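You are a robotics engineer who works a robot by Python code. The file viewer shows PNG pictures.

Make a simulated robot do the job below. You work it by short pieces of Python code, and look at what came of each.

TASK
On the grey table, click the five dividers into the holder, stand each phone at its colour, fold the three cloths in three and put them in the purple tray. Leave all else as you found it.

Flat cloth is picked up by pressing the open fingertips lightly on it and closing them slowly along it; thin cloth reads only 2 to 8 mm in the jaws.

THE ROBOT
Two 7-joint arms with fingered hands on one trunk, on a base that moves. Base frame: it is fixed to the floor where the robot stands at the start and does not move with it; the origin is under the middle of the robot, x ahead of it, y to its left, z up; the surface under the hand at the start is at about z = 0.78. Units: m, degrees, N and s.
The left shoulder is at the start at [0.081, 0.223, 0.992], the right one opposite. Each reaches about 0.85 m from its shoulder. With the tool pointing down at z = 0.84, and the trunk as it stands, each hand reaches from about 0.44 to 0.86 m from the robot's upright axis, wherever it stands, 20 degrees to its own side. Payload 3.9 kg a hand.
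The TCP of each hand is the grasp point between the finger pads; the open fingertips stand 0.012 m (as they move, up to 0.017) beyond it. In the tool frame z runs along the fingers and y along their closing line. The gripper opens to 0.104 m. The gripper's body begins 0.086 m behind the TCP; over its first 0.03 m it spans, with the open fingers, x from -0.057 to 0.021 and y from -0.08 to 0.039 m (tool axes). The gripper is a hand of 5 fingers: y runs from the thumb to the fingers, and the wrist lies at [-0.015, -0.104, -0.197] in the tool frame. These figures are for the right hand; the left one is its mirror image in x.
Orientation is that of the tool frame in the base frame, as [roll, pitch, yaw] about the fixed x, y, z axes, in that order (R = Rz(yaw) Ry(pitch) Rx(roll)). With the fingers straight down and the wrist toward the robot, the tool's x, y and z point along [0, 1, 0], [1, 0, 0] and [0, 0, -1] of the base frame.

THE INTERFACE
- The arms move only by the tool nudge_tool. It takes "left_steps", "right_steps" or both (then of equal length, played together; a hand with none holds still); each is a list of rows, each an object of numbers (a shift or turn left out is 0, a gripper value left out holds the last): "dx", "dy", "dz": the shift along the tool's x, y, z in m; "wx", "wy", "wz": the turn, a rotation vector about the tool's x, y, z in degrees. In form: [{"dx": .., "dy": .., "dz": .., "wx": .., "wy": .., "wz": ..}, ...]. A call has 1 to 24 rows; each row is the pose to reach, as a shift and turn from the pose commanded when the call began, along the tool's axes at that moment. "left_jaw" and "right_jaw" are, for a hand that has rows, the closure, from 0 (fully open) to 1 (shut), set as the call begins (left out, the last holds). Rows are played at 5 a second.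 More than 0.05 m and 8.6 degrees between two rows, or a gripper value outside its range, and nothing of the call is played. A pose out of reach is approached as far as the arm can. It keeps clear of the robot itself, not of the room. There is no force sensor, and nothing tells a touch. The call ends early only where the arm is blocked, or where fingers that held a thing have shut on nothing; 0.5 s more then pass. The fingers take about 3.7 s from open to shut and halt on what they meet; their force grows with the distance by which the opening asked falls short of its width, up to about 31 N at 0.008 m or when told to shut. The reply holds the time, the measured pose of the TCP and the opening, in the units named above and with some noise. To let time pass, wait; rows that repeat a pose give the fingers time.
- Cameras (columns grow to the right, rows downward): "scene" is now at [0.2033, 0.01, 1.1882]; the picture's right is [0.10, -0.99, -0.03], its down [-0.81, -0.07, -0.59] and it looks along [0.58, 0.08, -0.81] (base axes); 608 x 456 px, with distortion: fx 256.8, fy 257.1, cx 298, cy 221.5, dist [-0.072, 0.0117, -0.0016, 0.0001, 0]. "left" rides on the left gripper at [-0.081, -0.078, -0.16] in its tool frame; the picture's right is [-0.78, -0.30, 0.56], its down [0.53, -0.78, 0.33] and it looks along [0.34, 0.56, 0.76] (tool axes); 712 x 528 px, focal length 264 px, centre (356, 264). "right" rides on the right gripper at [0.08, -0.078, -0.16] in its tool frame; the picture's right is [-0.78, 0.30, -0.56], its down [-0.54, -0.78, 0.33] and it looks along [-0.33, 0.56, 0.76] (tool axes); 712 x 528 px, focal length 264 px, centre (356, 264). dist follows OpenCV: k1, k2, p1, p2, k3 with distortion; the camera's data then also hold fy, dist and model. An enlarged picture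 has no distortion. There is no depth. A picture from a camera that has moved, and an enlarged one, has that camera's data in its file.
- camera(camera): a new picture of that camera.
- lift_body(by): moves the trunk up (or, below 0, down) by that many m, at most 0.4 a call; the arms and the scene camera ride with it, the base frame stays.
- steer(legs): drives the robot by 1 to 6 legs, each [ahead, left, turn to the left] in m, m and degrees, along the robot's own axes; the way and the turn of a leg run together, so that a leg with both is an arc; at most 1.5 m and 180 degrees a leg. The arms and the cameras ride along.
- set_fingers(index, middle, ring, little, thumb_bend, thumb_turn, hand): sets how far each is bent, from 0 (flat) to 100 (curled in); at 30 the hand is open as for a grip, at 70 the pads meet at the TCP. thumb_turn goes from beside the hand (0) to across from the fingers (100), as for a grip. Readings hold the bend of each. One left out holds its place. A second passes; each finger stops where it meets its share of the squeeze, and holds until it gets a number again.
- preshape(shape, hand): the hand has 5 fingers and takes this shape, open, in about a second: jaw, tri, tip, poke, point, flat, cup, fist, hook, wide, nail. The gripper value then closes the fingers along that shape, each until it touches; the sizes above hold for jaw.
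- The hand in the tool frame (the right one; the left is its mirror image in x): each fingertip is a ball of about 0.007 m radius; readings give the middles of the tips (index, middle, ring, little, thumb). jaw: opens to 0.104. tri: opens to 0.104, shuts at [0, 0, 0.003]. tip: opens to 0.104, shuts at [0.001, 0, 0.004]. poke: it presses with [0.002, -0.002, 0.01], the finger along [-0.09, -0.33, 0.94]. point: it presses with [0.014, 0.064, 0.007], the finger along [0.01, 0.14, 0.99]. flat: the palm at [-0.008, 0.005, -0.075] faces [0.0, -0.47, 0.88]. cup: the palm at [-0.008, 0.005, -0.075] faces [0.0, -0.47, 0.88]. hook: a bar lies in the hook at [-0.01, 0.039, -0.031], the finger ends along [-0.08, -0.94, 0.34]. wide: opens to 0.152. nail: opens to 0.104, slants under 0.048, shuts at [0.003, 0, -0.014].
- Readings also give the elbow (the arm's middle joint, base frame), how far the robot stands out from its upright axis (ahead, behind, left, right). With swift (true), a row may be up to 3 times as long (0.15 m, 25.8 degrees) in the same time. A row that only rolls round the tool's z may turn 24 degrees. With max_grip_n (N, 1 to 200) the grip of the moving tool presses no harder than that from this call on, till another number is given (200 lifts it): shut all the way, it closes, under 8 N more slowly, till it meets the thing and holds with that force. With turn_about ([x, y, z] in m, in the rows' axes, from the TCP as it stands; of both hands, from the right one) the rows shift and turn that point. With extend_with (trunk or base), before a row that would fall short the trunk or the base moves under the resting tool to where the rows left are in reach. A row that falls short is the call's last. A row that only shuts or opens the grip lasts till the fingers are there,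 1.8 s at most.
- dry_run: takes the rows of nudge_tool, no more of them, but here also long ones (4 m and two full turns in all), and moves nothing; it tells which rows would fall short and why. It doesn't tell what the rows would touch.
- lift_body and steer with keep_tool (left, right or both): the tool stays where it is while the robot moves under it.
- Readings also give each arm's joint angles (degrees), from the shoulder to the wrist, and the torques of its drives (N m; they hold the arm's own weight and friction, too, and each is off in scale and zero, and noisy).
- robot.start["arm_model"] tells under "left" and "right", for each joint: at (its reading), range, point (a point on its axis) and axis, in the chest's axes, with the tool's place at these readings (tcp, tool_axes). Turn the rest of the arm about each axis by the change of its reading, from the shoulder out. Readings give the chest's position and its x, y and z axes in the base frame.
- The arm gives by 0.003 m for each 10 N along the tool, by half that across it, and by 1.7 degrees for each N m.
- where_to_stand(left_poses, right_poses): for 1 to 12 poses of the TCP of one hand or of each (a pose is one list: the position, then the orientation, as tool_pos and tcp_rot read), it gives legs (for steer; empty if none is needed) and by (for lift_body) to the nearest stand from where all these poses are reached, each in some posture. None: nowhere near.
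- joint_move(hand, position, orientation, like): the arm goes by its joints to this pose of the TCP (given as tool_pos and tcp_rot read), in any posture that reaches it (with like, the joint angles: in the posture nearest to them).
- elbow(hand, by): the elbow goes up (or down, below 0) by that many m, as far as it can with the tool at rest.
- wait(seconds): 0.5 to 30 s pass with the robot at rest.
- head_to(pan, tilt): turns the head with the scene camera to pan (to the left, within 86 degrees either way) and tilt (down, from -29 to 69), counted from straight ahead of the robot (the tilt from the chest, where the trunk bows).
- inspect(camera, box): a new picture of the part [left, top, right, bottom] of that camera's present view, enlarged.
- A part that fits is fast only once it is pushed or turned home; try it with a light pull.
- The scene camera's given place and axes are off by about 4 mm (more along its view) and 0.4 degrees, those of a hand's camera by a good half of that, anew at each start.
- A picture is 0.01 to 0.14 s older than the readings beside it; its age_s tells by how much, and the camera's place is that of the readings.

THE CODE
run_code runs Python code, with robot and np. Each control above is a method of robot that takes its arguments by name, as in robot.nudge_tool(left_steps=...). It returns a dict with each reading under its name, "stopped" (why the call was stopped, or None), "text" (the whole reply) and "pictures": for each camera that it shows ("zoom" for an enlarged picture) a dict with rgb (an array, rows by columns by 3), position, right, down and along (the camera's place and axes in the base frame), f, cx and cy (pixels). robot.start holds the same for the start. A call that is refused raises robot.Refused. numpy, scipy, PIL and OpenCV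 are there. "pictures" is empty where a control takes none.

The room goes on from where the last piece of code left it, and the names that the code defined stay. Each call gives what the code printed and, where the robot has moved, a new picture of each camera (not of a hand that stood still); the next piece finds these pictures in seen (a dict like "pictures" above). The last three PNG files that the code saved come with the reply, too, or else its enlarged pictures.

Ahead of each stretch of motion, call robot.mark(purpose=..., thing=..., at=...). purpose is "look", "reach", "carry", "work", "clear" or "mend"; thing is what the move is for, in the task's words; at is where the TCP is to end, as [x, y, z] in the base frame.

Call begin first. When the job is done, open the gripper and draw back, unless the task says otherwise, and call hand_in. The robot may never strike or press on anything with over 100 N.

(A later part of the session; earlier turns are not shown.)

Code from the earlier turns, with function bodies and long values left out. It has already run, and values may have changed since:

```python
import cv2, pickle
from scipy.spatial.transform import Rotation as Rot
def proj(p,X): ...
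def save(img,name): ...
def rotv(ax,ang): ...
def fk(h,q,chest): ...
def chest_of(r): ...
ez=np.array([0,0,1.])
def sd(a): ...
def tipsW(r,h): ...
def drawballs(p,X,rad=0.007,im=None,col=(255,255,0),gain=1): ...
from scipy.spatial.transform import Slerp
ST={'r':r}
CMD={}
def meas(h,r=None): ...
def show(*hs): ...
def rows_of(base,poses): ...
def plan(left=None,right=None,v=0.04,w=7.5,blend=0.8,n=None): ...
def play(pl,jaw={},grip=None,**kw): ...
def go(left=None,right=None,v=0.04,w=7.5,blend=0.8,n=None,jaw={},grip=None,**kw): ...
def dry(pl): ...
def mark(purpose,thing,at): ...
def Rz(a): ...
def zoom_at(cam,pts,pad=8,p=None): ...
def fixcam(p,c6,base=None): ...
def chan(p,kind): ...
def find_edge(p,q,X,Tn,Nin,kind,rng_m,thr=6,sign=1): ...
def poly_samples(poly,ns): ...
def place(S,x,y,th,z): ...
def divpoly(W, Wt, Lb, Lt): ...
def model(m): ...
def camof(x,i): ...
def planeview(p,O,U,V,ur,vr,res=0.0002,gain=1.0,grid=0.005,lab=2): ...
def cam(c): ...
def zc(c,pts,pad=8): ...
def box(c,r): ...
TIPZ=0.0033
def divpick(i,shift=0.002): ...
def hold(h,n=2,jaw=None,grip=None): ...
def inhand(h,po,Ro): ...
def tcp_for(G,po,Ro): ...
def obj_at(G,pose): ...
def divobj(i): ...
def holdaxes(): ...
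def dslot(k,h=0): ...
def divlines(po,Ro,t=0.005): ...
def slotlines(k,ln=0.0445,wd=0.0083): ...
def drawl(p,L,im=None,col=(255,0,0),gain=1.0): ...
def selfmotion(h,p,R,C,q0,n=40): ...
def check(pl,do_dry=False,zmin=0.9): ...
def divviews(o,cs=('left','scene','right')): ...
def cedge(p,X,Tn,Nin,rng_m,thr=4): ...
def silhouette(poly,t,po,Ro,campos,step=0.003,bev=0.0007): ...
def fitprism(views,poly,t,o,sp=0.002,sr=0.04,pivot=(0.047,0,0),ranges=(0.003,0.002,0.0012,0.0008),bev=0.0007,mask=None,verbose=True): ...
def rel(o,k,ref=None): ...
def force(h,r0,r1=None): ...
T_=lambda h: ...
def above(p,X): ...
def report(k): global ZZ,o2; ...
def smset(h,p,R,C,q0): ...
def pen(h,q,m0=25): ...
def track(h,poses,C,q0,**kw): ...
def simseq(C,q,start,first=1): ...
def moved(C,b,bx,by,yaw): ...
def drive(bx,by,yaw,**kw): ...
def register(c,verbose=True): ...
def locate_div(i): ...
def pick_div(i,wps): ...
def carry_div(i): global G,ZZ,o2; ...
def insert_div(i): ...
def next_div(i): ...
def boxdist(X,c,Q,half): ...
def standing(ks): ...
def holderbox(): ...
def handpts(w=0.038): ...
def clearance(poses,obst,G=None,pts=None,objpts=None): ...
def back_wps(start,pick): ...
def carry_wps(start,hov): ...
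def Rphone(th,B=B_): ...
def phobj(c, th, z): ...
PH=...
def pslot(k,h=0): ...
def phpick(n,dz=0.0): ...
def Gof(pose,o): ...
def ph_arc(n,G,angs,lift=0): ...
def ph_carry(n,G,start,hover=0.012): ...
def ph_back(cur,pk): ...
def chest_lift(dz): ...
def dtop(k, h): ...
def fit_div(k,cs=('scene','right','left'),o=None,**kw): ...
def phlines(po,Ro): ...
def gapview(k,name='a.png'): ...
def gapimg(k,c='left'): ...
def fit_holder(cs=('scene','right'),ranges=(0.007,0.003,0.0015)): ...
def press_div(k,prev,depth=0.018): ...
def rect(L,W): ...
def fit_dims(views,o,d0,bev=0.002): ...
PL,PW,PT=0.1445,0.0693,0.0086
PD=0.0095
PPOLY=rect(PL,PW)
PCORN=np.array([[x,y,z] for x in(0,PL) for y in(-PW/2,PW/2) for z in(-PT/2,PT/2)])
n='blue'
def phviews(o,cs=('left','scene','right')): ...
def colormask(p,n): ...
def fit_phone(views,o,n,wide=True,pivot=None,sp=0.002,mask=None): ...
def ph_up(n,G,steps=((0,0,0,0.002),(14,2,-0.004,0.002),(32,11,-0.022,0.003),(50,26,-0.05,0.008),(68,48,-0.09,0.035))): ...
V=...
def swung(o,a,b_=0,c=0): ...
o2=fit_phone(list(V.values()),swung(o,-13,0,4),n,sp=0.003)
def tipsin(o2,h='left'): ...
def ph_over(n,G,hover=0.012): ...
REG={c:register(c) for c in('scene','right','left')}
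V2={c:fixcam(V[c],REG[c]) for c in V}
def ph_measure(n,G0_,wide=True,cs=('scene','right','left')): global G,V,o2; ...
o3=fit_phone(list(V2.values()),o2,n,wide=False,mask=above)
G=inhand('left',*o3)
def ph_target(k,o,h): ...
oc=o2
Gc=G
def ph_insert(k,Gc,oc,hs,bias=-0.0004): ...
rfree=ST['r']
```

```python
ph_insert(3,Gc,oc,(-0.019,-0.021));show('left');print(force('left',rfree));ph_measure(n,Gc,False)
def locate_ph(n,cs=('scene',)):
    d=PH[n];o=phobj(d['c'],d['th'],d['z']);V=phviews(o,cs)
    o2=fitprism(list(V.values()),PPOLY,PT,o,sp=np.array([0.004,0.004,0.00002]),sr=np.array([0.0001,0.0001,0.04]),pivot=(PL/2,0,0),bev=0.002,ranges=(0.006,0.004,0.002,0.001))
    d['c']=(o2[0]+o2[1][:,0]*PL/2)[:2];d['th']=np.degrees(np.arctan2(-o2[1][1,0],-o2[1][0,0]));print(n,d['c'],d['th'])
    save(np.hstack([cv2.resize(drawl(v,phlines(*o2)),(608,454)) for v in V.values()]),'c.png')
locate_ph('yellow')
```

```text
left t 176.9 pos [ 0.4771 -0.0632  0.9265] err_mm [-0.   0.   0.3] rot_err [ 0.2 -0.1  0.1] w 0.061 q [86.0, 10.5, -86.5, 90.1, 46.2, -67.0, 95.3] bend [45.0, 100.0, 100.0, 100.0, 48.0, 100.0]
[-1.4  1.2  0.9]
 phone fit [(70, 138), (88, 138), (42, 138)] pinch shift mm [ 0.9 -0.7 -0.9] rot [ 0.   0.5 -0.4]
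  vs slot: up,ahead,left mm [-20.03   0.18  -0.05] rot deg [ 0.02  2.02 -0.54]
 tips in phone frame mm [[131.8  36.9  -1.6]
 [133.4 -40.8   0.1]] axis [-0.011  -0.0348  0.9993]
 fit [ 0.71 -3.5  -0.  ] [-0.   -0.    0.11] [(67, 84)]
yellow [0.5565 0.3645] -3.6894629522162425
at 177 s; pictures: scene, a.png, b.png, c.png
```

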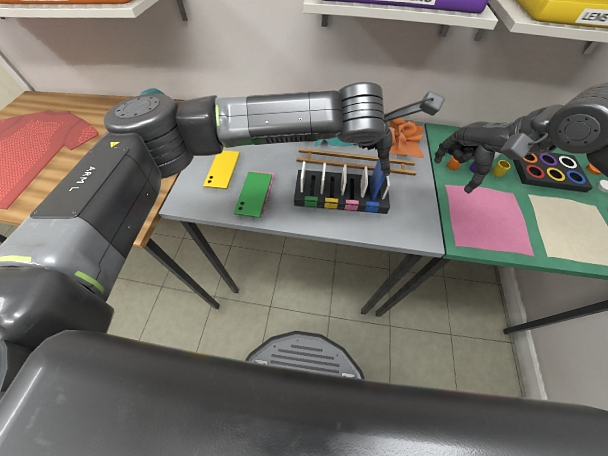

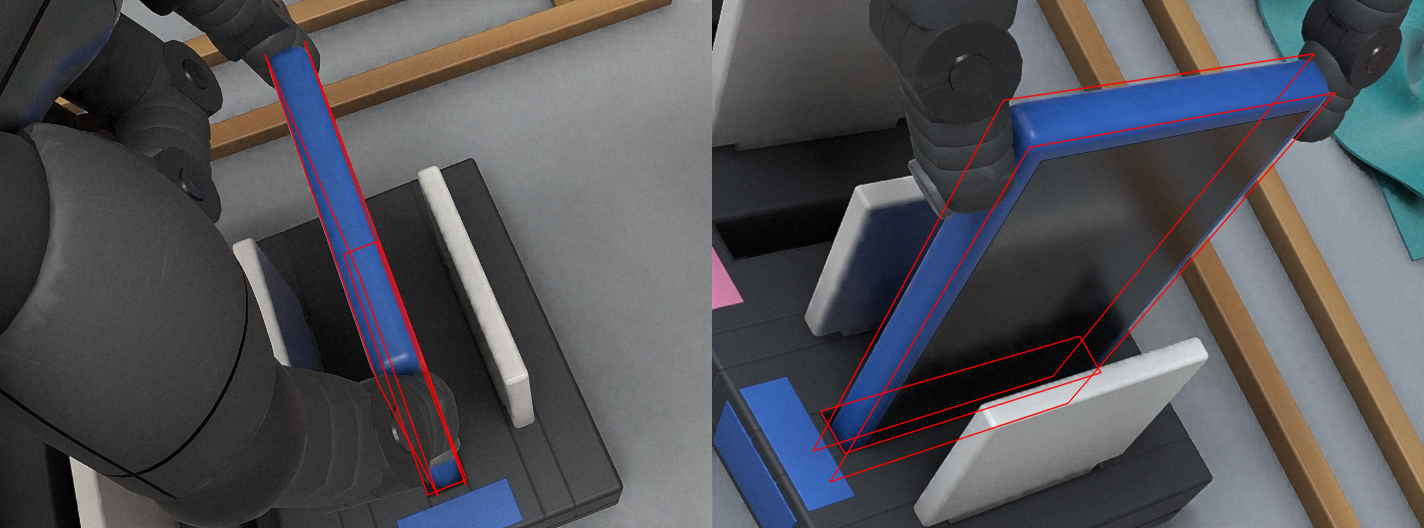

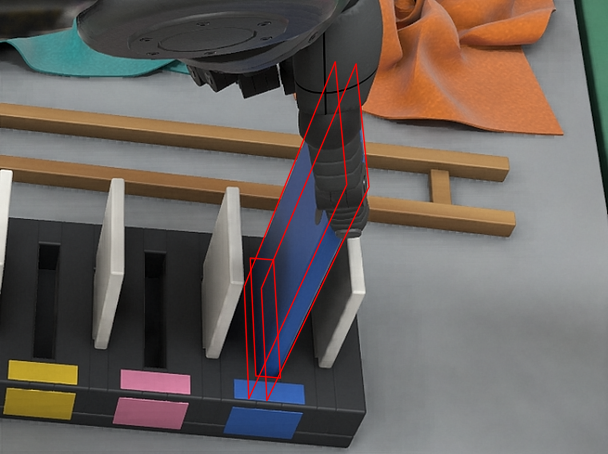

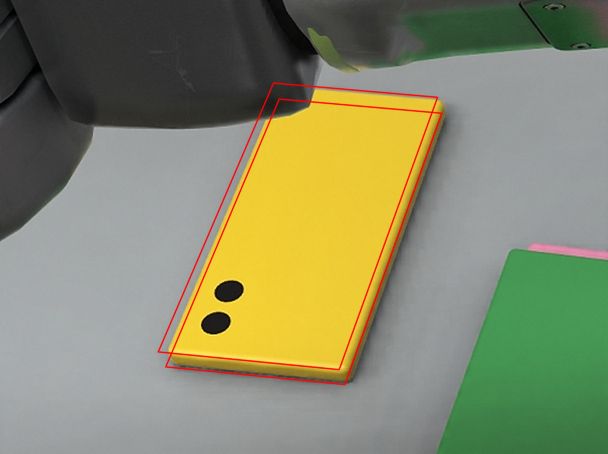

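```python
def masked(p,n):
    q=dict(p);m=colormask(p,n).astype(np.uint8);m=cv2.morphologyEx(m,cv2.MORPH_CLOSE,np.ones((3,3),np.uint8));q['rgb']=np.repeat((m*200)[...,None],3,2).astype(np.uint8);q['_c']={};return q
def locate_ph(n,cs=('scene',),freez=0.00002):
    d=PH[n];o=phobj(d['c'],d['th'],d['z']);V=phviews(o,cs)
    o2=fitprism([masked(v,n) for v in V.values()],PPOLY,PT,o,sp=np.array([0.004,0.004,freez]),sr=np.array([0.0001,0.0001,0.04]),pivot=(PL/2,0,0),bev=0.002,ranges=(0.007,0.004,0.002,0.0015))
    d['c']=(o2[0]+o2[1][:,0]*PL/2)[:2];d['th']=np.degrees(np.arctan2(-o2[1][1,0],-o2[1][0,0]));print(n,d['c'],d['th'],o2[0][2])
    save(np.hstack([cv2.resize(drawl(v,phlines(*o2)),(608,454)) for v in V.values()]),'c.png')
locate_ph('yellow')
def ph_release(n,nxt):
    p,R=CMD['left'];mark('clear',n+' phone',p+[0,0,0.05])
    play({'left':[(p+[0,0,0.001],R)]*3},{'left':0.2})
def ph_back(cur,pk):
    p,R=cur;S_=Slerp([0,1],Rot.from_matrix([R,pk[1]]))
    a=np.array([0.5*p[0]+0.5*pk[0][0],max(0.22,0.5*(p[1]+pk[0][1])),0.965])
    return [(p+[0,0.003,0.045],R),(a,S_(0.45).as_matrix()),(pk[0]+[-0.005,0,0.045],pk[1])]
ph_release('blue','yellow');show('left')
n='yellow';pk=phpick(n,0.0028)
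pl=plan(left=ph_back(CMD['left'],pk),v=0.032,w=7.5)
if check(pl,True):
    mark('reach','yellow phone',pk[0]);play(pl);show('left');print(ST['r']['left_elbow'],ST['r']['left_fingertips']);locate_ph(n,('scene','left'),0.001)
```

```text
fit [-0.33  2.29 -0.  ] [ 0.   -0.    0.01] [(116, 129)]
yellow [0.5567 0.3622] -3.6751434617225924 0.7854933290273441
left t 178.6 pos [ 0.4774 -0.0632  0.927 ] err_mm [ 0.3  0.  -0.2] rot_err [ 0.2 -0.1  0.1] w 0.0835 q [86.0, 10.5, -86.5, 90.0, 46.2, -67.0, 95.2] bend [38.0, 93.0, 95.0, 97.0, 38.0, 99.0]
left 21 rows; elbow z min 1.076 end [0.0955 0.6238 1.0762] margin min 23 ok True q [ 51.  76. -77. 104.  -5.   8.   3.]
dry 21 rows: every row is in reach
left fingertips at the last pose, as now bent (base frame): [[0.487, 0.318, 0.832], [0.449, 0.373, 0.865], [0.45, 0.376, 0.883], [0.45, 0.377, 0.896], [0.493, 0.416, 0.834]]
left t 183.3 pos [0.4865 0.3683 0.8343] err_mm [ 0.3  1.9 -0.6] rot_err [-0.1  0.2  0. ] w 0.0835 q [52.2, 76.2, -78.0, 104.8, -4.8, 8.2, 2.4] bend [38.0, 93.0, 95.0, 96.0, 38.0, 99.0]
[0.096, 0.627, 1.077] [[0.0, 0.0481, 0.0042], [0.0086, -0.0042, -0.0466], [0.0249, -0.0065, -0.0546], [0.0359, -0.0082, -0.0617], [0.0008, -0.0494, 0.0032]]
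 fit [-0.16 -0.17 -0.48] [ 0. -0.  0.] [(93, 97), (62, 113)]
yellow [0.5569 0.3624] -3.6750592258688326 0.785022542904986
at 183 s; pictures: scene, left, c.png
```

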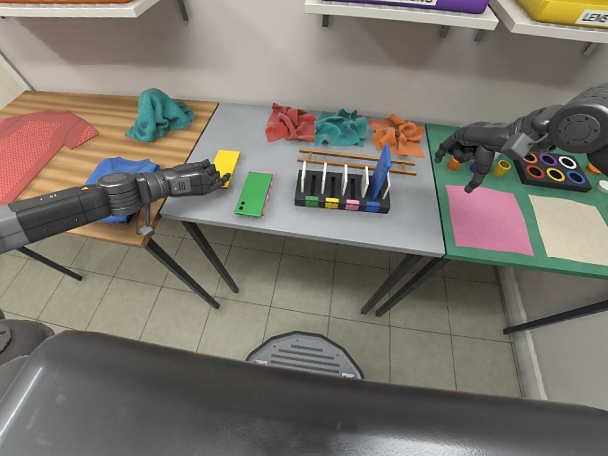

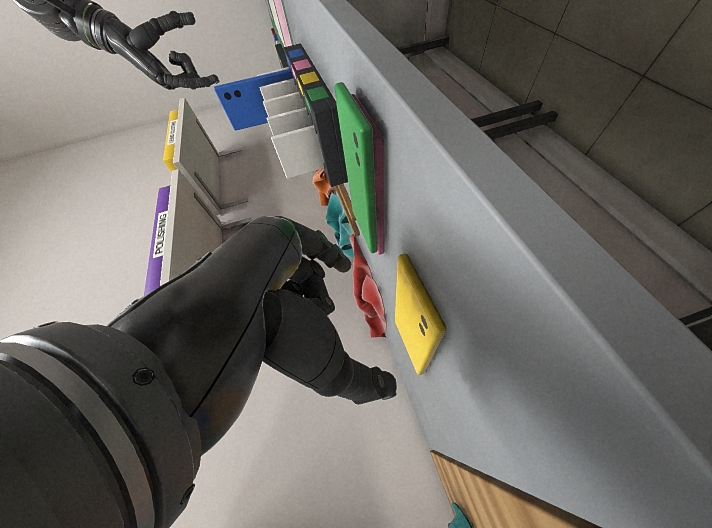

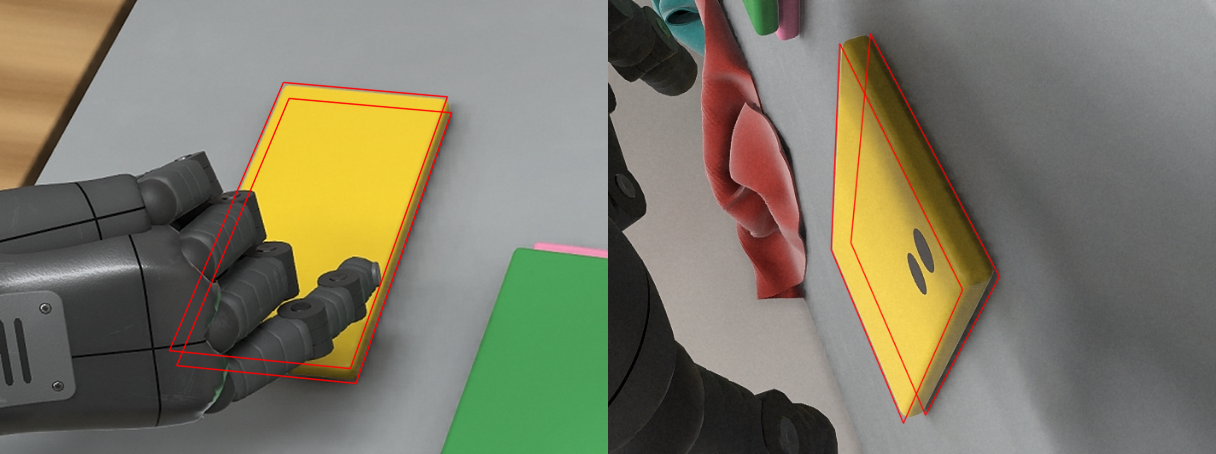

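```python
GB=Gc
def ph_grab(n,dz):
    pk=phpick(n,dz);mark('reach',n+' phone',pk[0])
    pl=plan(left=[(pk[0]+[0,0,0.008],pk[1])],v=0.016);pl['left']+=[(pk[0]+[0,0,0.003],pk[1]),pk]
    if not check(pl): return None
    r=play(pl);show('left');print(r['left_fingertips'][0],r['left_fingertips'][4])
    if r['stopped']: return None
    r=play({'left':[pk]*3},{'left':1.0},grip=18);show('left');print(r['left_fingertips'][0],r['left_fingertips'][4],tipsW(r,'left')[[0,4]])
    return Gof(pk,phobj(PH[n]['c'],PH[n]['th'],PH[n]['z'])) if 0.055<r['left_gripper_width']<0.068 else None
Gp=ph_grab(n,0.0022)
z=zc('left',box(CMD['left'][0],0.04),4);save(drawballs(z,tipsW(ST['r'],'left')[[0,4]],gain=1.3),'a.png')
if Gp is not None:
    W=ph_up(n,Gp);pl=plan(left=W,v=0.02,w=6);check(pl,True)
```

```text
left 5 rows; elbow z min 1.041 end [0.101  0.6146 1.0406] margin min 41 ok True q [ 41.  70. -69.  98.  -2.  10.  -6.]
left t 185.3 pos [0.4917 0.3662 0.7887] err_mm [ 0.3 -0.4 -0.6] rot_err [-0.1  0.2  0. ] w 0.0835 q [40.7, 70.5, -69.2, 98.2, -2.1, 10.2, -5.6] bend [38.0, 93.0, 95.0, 96.0, 38.0, 99.0]
[0.0, 0.0481, 0.0042] [0.0008, -0.0494, 0.0032]
left t 187.2 pos [0.4917 0.3661 0.7887] err_mm [ 0.3 -0.5 -0.6] rot_err [-0.1  0.2  0. ] w 0.0621 q [40.8, 70.6, -69.2, 98.2, -2.1, 10.1, -5.6] bend [45.0, 99.0, 100.0, 100.0, 47.0, 100.0]
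[0.0, 0.0386, 0.0033] [0.0008, -0.0408, 0.0028] [[0.4921 0.3274 0.7872]
 [0.4971 0.4066 0.788 ]]
left 16 rows; elbow z min 1.056 end [0.2063 0.5565 1.2214] margin min 2 ok True q [ 121.   53. -129.   90.  -53.   40.  158.]
dry 16 rows: every row is in reach
left fingertips at the last pose, as now bent (base frame): [[0.534, 0.283, 0.942], [0.515, 0.325, 1.001], [0.525, 0.337, 1.006], [0.533, 0.347, 1.01], [0.479, 0.34, 0.943]]
at 187 s; pictures: scene, left, a.png
```

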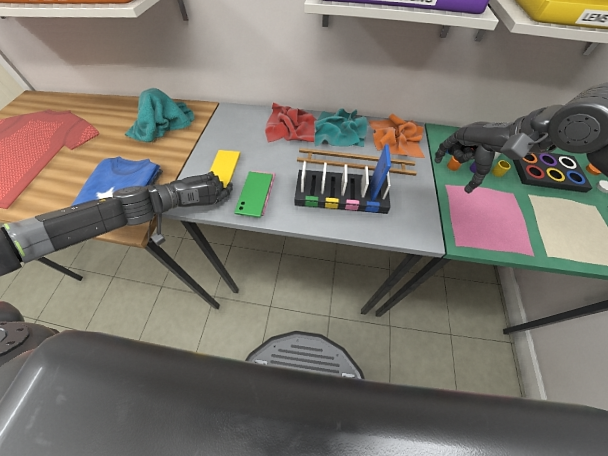

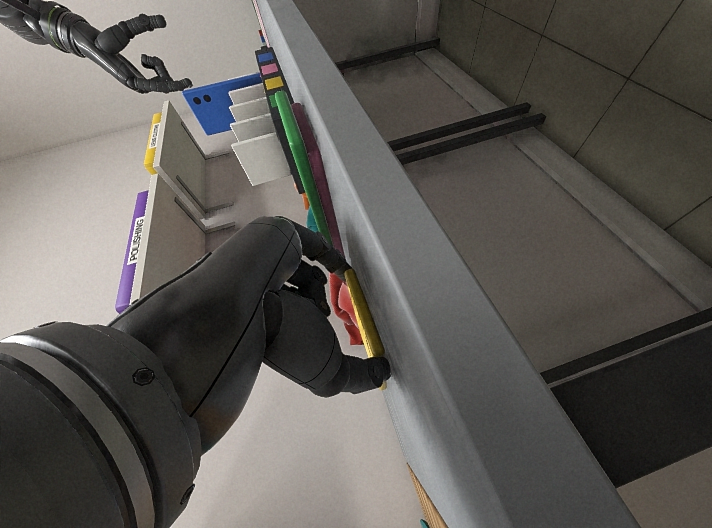

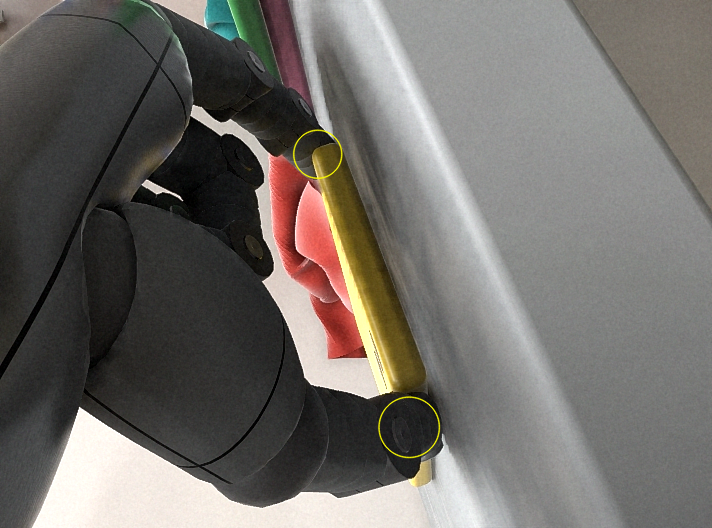

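```python
def ph_full(n,Gp,hover=0.072):
    W=ph_up(n,Gp);k=PH[n]['k'];hv=tcp_for(GB,*pslot(k,hover));p,R=W[-1]
    mid=np.array([0.5*(p[0]+hv[0][0]),max(0.2,0.5*(p[1]+hv[0][1])),hv[0][2]])
    return W+[(mid,Slerp([0,1],Rot.from_matrix([R,hv[1]]))(0.6).as_matrix()),hv]
pl=plan(left=ph_full(n,Gp),v=0.022,w=6.5);check(pl,True)
C=chest_of(ST['r']);q=np.array(ST['r']['left_joint angles'])
o=track('left',pl['left'],C,q)
for i,(qq,e,ok) in enumerate(o[:14]):
    pp,RR,pts,axs=fk('left',qq,C);sw=pts[5]-pts[1];sw/=np.linalg.norm(sw);fa=pts[5]-pts[3];fa=axs[4]*np.sign(axs[4]@fa);ll=axs[6]*np.sign(axs[6]@(pp-pts[5]))
    S_=selfmotion('left',*pl['left'][i],C,qq,14);m=min(S_,key=lambda s:abs(s[2][5]))
    print(i,np.round(qq),np.round(e[2],3),'delta',round(np.degrees(np.arccos(ll@sw)-np.arccos(fa@sw)),1),m)
```

```text
left 28 rows; elbow z min 1.057 end [0.2357 0.3524 1.3588] margin min 0 ok False q [ 139.   11. -141.  102.   84.  -21.  108.]
dry 28 rows: left hand would fall short: row 16, 17, 18, 19, 20, 21, 22, 23, 24 (row 16: joint 6, 7 at its end (1 is at the shoulder); short by 0.023 m and 5.0 degrees; another posture of the arm reaches the last pose; with extend_with the robot looks for a place from which the rows are in reach)
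left fingertips at the last pose, as now bent (base frame): [[0.522, 0.04, 1.015], [0.481, 0.077, 1.066], [0.48, 0.093, 1.066], [0.48, 0.107, 1.066], [0.443, 0.046, 1.016]]
0 [ 50.  72. -79.  99.  -5.   9.   2.] 1.057 delta 9.1 (np.float64(1.052), 45, [47, 71, -75, 99, -13, 9, 9])
1 [ 71.  72. -99. 101. -10.   8.  16.] 1.089 delta 7.8 (np.float64(1.085), 43, [68, 72, -95, 101, -18, 8, 24])
2 [  94.   70. -122.  102.  -19.    8.   36.] 1.128 delta 7.5 (np.float64(1.123), 28, [91, 71, -119, 102, -27, 8, 44])
3 [ 109.   66. -137.  102.  -23.    8.   52.] 1.163 delta 7.4 (np.float64(1.172), 5, [112, 64, -142, 102, -6, 7, 36])
4 [ 118.   60. -146.  102.  -27.    9.   67.] 1.194 delta 8.4 (np.float64(1.194), 1, [118, 60, -146, 102, -27, 9, 67])
5 [ 120.   59. -144.  101.  -44.   14.   92.] 1.203 delta 10.6 (np.float64(1.209), 0, [121, 58, -147, 101, -38, 13, 87])
6 [ 122.   56. -145.  100.  -45.   17.  102.] 1.215 delta 13.1 (np.float64(1.215), 2, [122, 56, -145, 100, -45, 17, 102])
7 [ 123.   54. -145.   98.  -46.   21.  110.] 1.224 delta 15.8 (np.float64(1.229), 0, [125, 53, -147, 98, -42, 20, 107])
8 [ 124.   53. -143.   96.  -46.   25.  118.] 1.229 delta 19.1 (np.float64(1.238), 0, [126, 51, -147, 96, -40, 23, 114])
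9 [ 124.   52. -141.   94.  -46.   29.  125.] 1.231 delta 22.0 (np.float64(1.245), 0, [127, 49, -147, 94, -38, 26, 120])
10 [ 124.   52. -140.   93.  -47.   31.  133.] 1.232 delta 23.9 (np.float64(1.25), 0, [128, 48, -147, 93, -37, 28, 126])
11 [ 124.   52. -138.   92.  -47.   33.  140.] 1.232 delta 25.6 (np.float64(1.256), 0, [129, 47, -147, 92, -36, 30, 132])
12 [ 123.   52. -136.   91.  -48.   36.  148.] 1.232 delta 27.3 (np.float64(1.26), 0, [129, 47, -147, 91, -34, 31, 139])
13 [ 123.   52. -134.   90.  -49.   37.  155.] 1.233 delta 28.1 (np.float64(1.264), 1, [130, 46, -146, 90, -35, 32, 146])
at 187 s; pictures: scene
```

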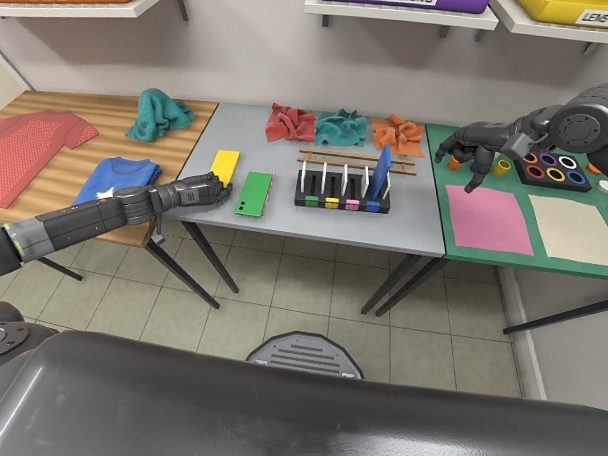

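```python
def ph_up2(n,pk,steps):
    """steps: pitch, yaw, dx, dy of the pinch, lift of the far end"""
    d=PH[n];Q=Rz(d['th']);out=[];c=pk[0]+TIPZ*pk[1][:,2]
    for a,ps,dx,dy,l in steps:
        R=Rz(ps)@rotv(Q[:,1],a)@pk[1];out.append((c+[dx,dy,(PL-PD)*sd(a)+l]-TIPZ*R[:,2],R))
    return out
def ph_full2(n,pk,steps,hover=0.072):
    W=ph_up2(n,pk,steps);k=PH[n]['k'];hv=tcp_for(GB,*pslot(k,hover));p,R=W[-1]
    mid=np.array([0.5*(p[0]+hv[0][0]),max(0.2,0.5*(p[1]+hv[0][1])),hv[0][2]])
    return W+[(mid,Slerp([0,1],Rot.from_matrix([R,hv[1]]))(0.6).as_matrix()),hv]
pk=CMD['left']
for yw,bk in((8,0.02),(12,0.02),(12,0.035),(18,0.02),(6,0.04),(18,0.04)):
    steps=((1,0,0,0,0.001),(12,yw,-bk,0,0.001),(30,yw+8,-bk-0.01,-0.01,0.002),(50,yw+18,-bk-0.005,-0.025,0.008),(68,50,-0.02,-0.055,0.035))
    pl=plan(left=ph_full2(n,pk,steps),v=0.022,w=6.5);print(yw,bk);check(pl)
    o=track('left',pl['left'],C,q);print('  ',[(int(z[4]),int(z[5])) for z,_,_ in o[:16]])
    r_=robot.dry_run(left_steps=rows_of(CMD['left'],pl['left'][:22]+[pl['left'][-1]]));print('  ',r_['text'][:140].split('\n')[0])
```

```text
8 0.02
left 28 rows; elbow z min 1.055 end [0.2742 0.4154 1.2817] margin min 1 ok True q [ 123.   24. -118.  102.   75.  -42.  100.]
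   [(-3, 7), (-5, 3), (-3, -1), (8, -3), (68, -5), (89, -12), (98, -19), (104, -26), (109, -33), (111, -37), (110, -39), (111, -40), (111, -41), (112, -42), (110, -41), (107, -40)]
   every row is in reach
12 0.02
left 28 rows; elbow z min 1.052 end [0.2739 0.415  1.2825] margin min 2 ok True q [ 124.   24. -119.  102.   75.  -42.  100.]
   [(-2, 7), (-3, 1), (1, -4), (16, -8), (33, -9), (57, -11), (79, -15), (94, -20), (102, -27), (107, -33), (108, -36), (108, -39), (110, -41), (112, -41), (110, -41), (107, -40)]
   every row is in reach
12 0.035
left 28 rows; elbow z min 1.052 end [0.2737 0.4147 1.2831] margin min 2 ok True q [ 124.   24. -119.  102.   75.  -42.  100.]
   [(-2, 7), (-2, 1), (2, -5), (16, -9), (36, -11), (54, -13), (74, -17), (89, -21), (98, -27), (104, -33), (106, -36), (107, -39), (110, -41), (112, -41), (110, -41), (107, -40)]
   every row is in reach
18 0.02
left 28 rows; elbow z min 1.049 end [0.2848 0.4285 1.2473] margin min 29 ok True q [ 116.   27. -109.  102.   71.  -49.   97.]
   [(-2, 7), (-1, 0), (2, -7), (10, -14), (24, -19), (41, -22), (56, -26), (68, -29), (78, -33), (87, -37), (93, -40), (98, -43), (102, -45), (105, -47), (104, -46), (102, -45)]
   every row is in reach
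6 0.04
left 29 rows; elbow z min 1.055 end [0.2747 0.4161 1.2802] margin min 2 ok True q [ 123.   24. -118.  102.   74.  -42.  100.]
   [(-3, 8), (-5, 4), (-6, 0), (3, -1), (73, -6), (87, -13), (95, -20), (101, -26), (106, -32), (109, -37), (109, -40), (110, -40), (110, -41), (111, -42), (111, -42), (110, -40)]
   every row is in reach
18 0.04
left 28 rows; elbow z min 1.049 end [0.2963 0.4377 1.193 ] margin min 25 ok True q [105.  29. -94. 102.  66. -60.  92.]
   [(-2, 6), (0, 0), (2, -8), (9, -16), (24, -20), (40, -25), (54, -29), (65, -34), (74, -38), (82, -42), (88, -45), (92, -48), (96, -50), (99, -52), (99, -52), (96, -52)]
   every row is in reach
at 187 s; pictures: scene
```

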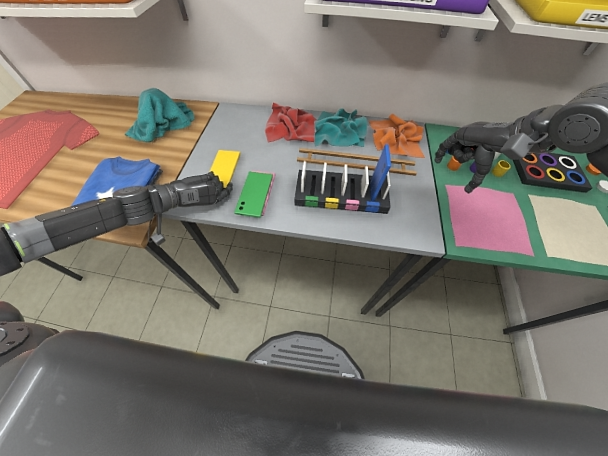

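```python
yw,bk=18,0.025
steps=((1,0,0,0,0.001),(12,yw,-bk,0,0.001),(30,yw+8,-bk-0.01,-0.01,0.002),(50,yw+18,-bk-0.005,-0.025,0.008),(68,50,-0.02,-0.055,0.035))
pl=plan(left=ph_full2(n,pk,steps),v=0.022,w=6.5)
mark('carry','yellow phone',tcp_for(GB,*pslot(1,-0.02))[0])
r=play({'left':pl['left'][:15]});show('left');print(r['left_fingertips'][0],r['left_fingertips'][4])
if not r['stopped'] and r['left_gripper_width']>0.055 and r['left_joint angles'][5]<0:
    rest={'left':pl['left'][15:]}
    if check(rest,True):
        r=play(rest);show('left');print(r['left_fingertips'][0],r['left_fingertips'][4]);ph_measure(n,GB)
```

```text
left t 190.7 pos [0.4757 0.2957 0.9606] err_mm [ 0.6 -0.5 -0. ] rot_err [-0.2  0.1  0.2] w 0.0621 q [101.9, 62.6, -97.6, 101.0, 100.5, -51.0, 2.7] bend [45.0, 100.0, 100.0, 100.0, 46.0, 100.0]
[0.0007, 0.0392, 0.0043] [-0.0007, -0.0399, 0.0035]
left 13 rows; elbow z min 1.164 end [0.294  0.4365 1.2089] margin min 37 ok True q [108.  29. -98. 102.  67. -57.  93.]
dry 13 rows: every row is in reach
left fingertips at the last pose, as now bent (base frame): [[0.522, 0.041, 1.015], [0.482, 0.078, 1.068], [0.481, 0.095, 1.068], [0.481, 0.108, 1.067], [0.443, 0.046, 1.016]]
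left t 194.4 pos [0.4828 0.0451 1.0191] err_mm [ 0.2  0.7 -0.2] rot_err [0.  0.  0.1] w 0.0629 q [109.1, 28.9, -99.4, 102.8, 67.5, -56.3, 94.3] bend [45.0, 100.0, 100.0, 100.0, 46.0, 100.0]
[0.0, 0.0386, 0.003] [-0.0007, -0.0399, 0.0035]
 phone fit [(111, 138), (83, 138), (97, 138)] pinch shift mm [ 3.3 -0.7 -3.3] rot [ 0.1  3.  -0.2]
  vs slot: up,ahead,left mm [75.46 -0.3   3.79] rot deg [ 0.07  3.02 -0.19]
 tips in phone frame mm [[129.6  36.8   1.6]
 [130.  -41.7   1.5]] axis [-0.0058 -0.0524  0.9986]
at 194 s; pictures: scene, left, a.png, b.png
```

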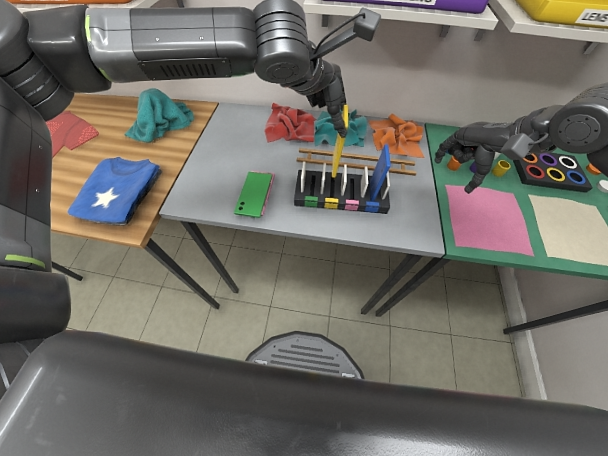

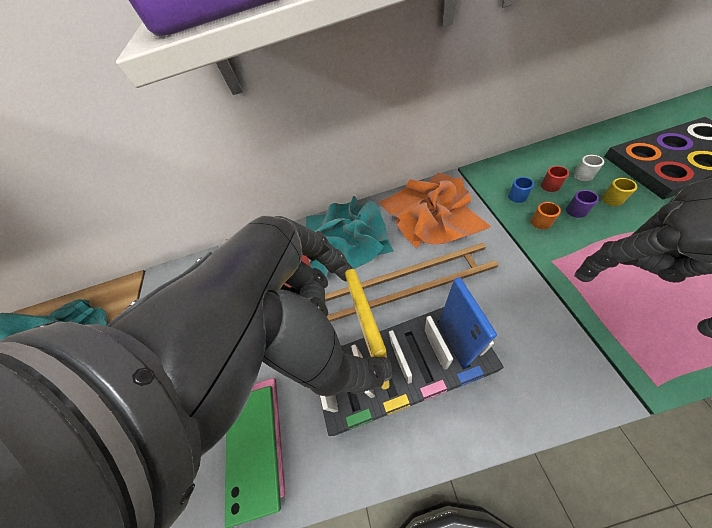

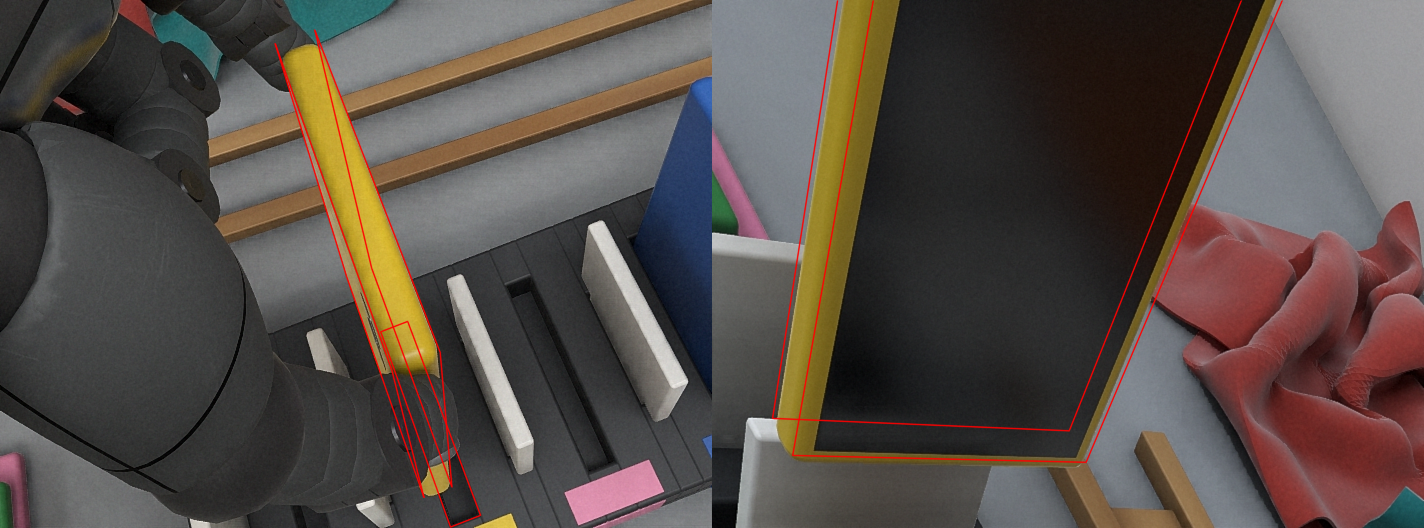

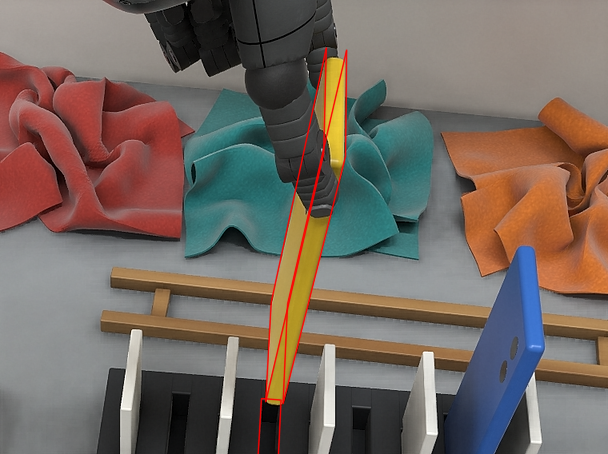

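```python
def hullmasked(p,n,o):
    q=dict(p);m=colormask(p,n).astype(np.uint8)
    reg=np.zeros_like(m);big=(PCORN-[PL/2,0,0])*[1.1,1.2,3]+[PL/2,0,0];cv2.fillConvexPoly(reg,cv2.convexHull(np.clip(proj(p,o[0]+big@o[1].T),-3000,3000).astype(np.int32)),1)
    m=cv2.morphologyEx(m*reg,cv2.MORPH_OPEN,np.ones((2,2),np.uint8),anchor=(0,0)) if False else cv2.medianBlur(m*reg,3)
    N,lab,stt,_=cv2.connectedComponentsWithStats(m);keep=[i for i in range(1,N) if stt[i,4]>0.08*stt[1:,4].max()] if N>1 else []
    f=np.zeros_like(m)
    if keep: cv2.fillConvexPoly(f,cv2.convexHull(cv2.findNonZero(np.isin(lab,keep).astype(np.uint8))),200)
    q['rgb']=np.repeat(f[...,None],3,2);q['_c']={};return q
def ph_measure(n,G0_,wide=True,cs=('scene','right','left')):
    global G,V,o2
    k=PH[n]['k'];o=obj_at(G0_,CMD['left']);V=phviews(o);V={c:fixcam(V[c],REG[c]) for c in V}
    o1=fit_phone([V[c] for c in cs],o,n,wide=wide,mask=above)
    o2=fit_phone([V[c] for c in cs]+[hullmasked(V[c],n,o1) for c in cs if c!='left'],(o1[0]-0.001*ez,o1[1]),n,wide=False,mask=above)
    rel(o2,k,pslot);tipsin(o2);G=inhand('left',*o2)
    L=phlines(*o2)+slotlines(k+0.5,0.0725,0.0113)
    save(np.hstack([drawl(V[c],L) for c in('left','right')]),'a.png');save(drawl(V['scene'],L),'b.png')
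ph_measure(n,G,False)
r=go(left=[tcp_for(G,*pslot(1,0.04)),tcp_for(G,*pslot(1,0.005))],v=0.016,w=3);show('left');ph_measure(n,G,False)
```

```text
phone fit [(113, 138), (39, 138), (89, 138)] pinch shift mm [-0.3 -3.2  0.1] rot [-0.  -0.  -1.4]
 phone fit [(118, 138), (86, 138), (92, 138), (85, 138), (86, 138)] pinch shift mm [-1.7  3.  -0.3] rot [0.2 0.1 1.4]
  vs slot: up,ahead,left mm [72.59 -0.29  3.89] rot deg [ 0.22  3.11 -0.27]
 tips in phone frame mm [[132.4  37.    1.8]
 [132.9 -41.5   1.9]] axis [-0.0071 -0.054   0.9985]
left t 195.9 pos [0.4838 0.0484 0.9513] err_mm [ 0.1  0.5 -0.5] rot_err [-0.   0.1 -0.2] w 0.063 q [101.1, 30.9, -102.2, 104.2, 56.6, -49.5, 99.7] bend [45.0, 100.0, 100.0, 100.0, 46.0, 100.0]
 phone fit [(122, 138), (109, 138), (107, 138)] pinch shift mm [-0.4 -0.4 -0.2] rot [-0.2  1.   0.1]
 phone fit [(120, 138), (109, 138), (105, 138), (11, 138), (86, 138)] pinch shift mm [ 1.1 -0.1 -0. ] rot [-0.1  0.  -0. ]
  vs slot: up,ahead,left mm [ 4.77 -0.66  2.07] rot deg [-0.23  1.    0.1 ]
 tips in phone frame mm [[132.5  37.3   1.8]
 [132.8 -41.2   2.1]] axis [ 0.0009 -0.0174  0.9998]
at 196 s; pictures: scene, left, a.png, b.png
```

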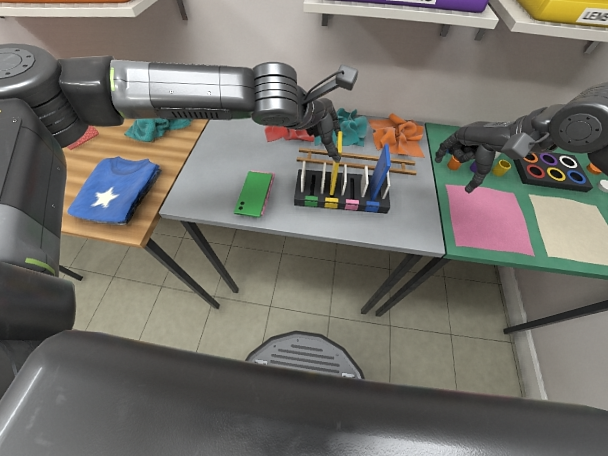

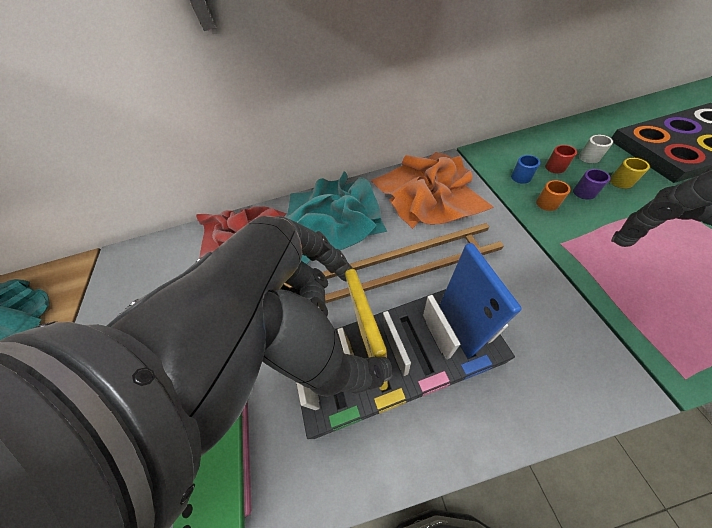

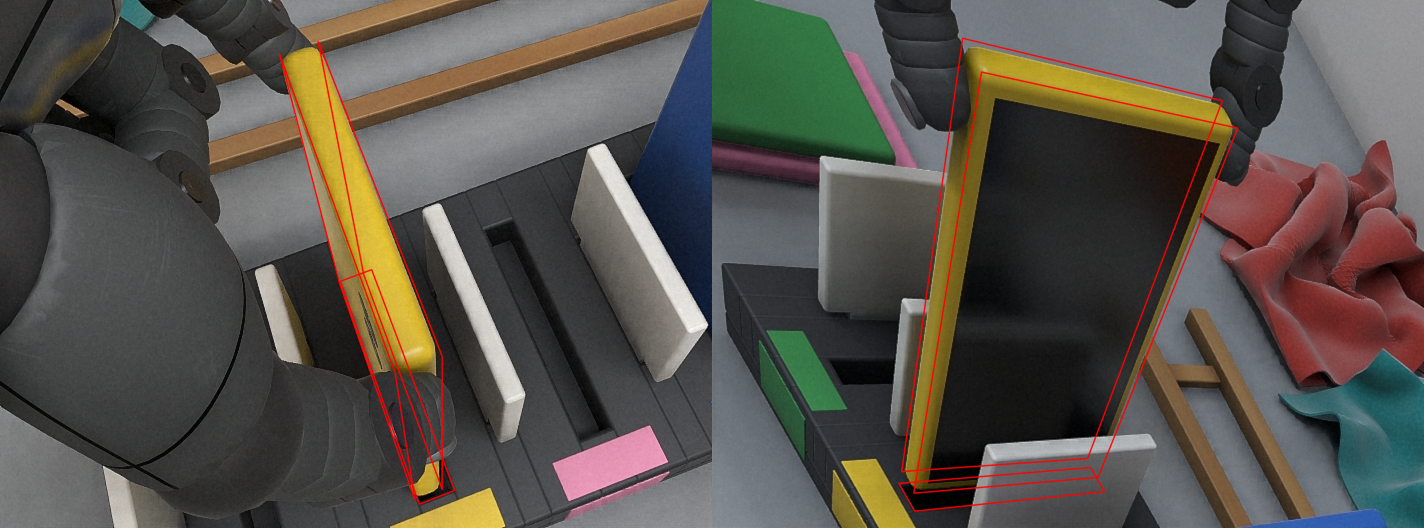

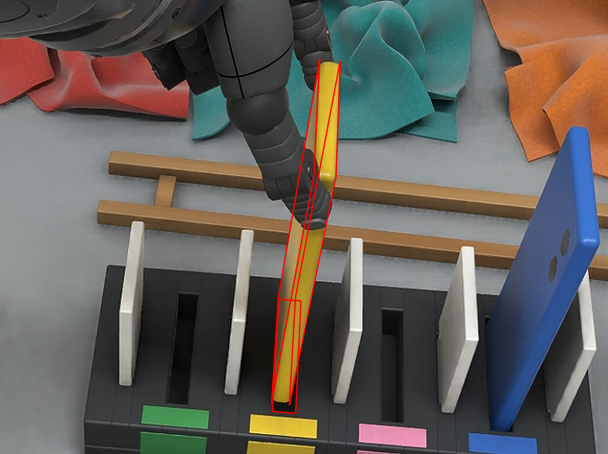

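```python
def ph_set(n):
    k=PH[n]['k'];oc,Gc=o2,G
    ph_insert(k,Gc,oc,(0.003,0.002,0.0005,-0.002,-0.005),-0.0005);show('left')
    V=phviews(obj_at(Gc,CMD['left']),('scene','right'))
    o3=fit_phone([fixcam(V[c],REG[c]) for c in V],obj_at(Gc,CMD['left']),n,wide=False,mask=above);rel(o3,k,pslot)
    if (meas('left')[0]-CMD['left'][0])[2]>0.001 or (o3[0]-pslot(k)[0])[2]>-0.0025: print('caught?');return False
    ph_insert(k,Gc,oc,(-0.010,-0.015,-0.019,-0.0205),-0.0003);show('left');ph_measure(n,Gc,False)
    return True
ok=ph_set(n)
locate_ph('green',('scene','left'),0.0005)
```

```text
left t 197.3 pos [0.4843 0.046  0.9415] err_mm [ 0.1  0.7 -0.5] rot_err [-0.   0.2  0.1] w 0.0627 q [99.8, 30.3, -102.3, 103.8, 54.8, -49.7, 101.0] bend [45.0, 100.0, 100.0, 100.0, 46.0, 100.0]
 phone fit [(119, 138), (100, 138)] pinch shift mm [-0.2  0.1  0.6] rot [-0.4 -0.  -0.1]
  vs slot: up,ahead,left mm [-5.23  0.24  0.04] rot deg [-0.39  0.95  0.04]
left t 198.4 pos [0.4848 0.0455 0.9266] err_mm [0.6 0.  0.1] rot_err [0.1 0.2 0.2] w 0.0627 q [97.8, 30.0, -102.6, 103.2, 52.6, -49.1, 101.7] bend [45.0, 100.0, 100.0, 100.0, 46.0, 100.0]
 phone fit [(95, 138), (93, 138), (107, 138)] pinch shift mm [0.3 0.8 0.1] rot [-0.2  0.2  0.2]
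 phone fit [(95, 138), (93, 138), (106, 138), (16, 138), (54, 138)] pinch shift mm [ 1.2  0.1 -0. ] rot [0. 0. 0.]
  vs slot: up,ahead,left mm [-20.05   0.38   0.29] rot deg [-0.2   1.24  0.29]
 tips in phone frame mm [[132.7  37.    1.7]
 [132.3 -41.7   3.5]] axis [ 0.004  -0.0218  0.9998]
 fit [-2.87 -1.98 -3.58] [ 0.   -0.   -0.05] [(76, 138), (23, 26)]
green [0.4668 0.2536] -5.766997741788019 0.7905168689428058
at 198 s; pictures: scene, left, a.png, b.png, c.png
```

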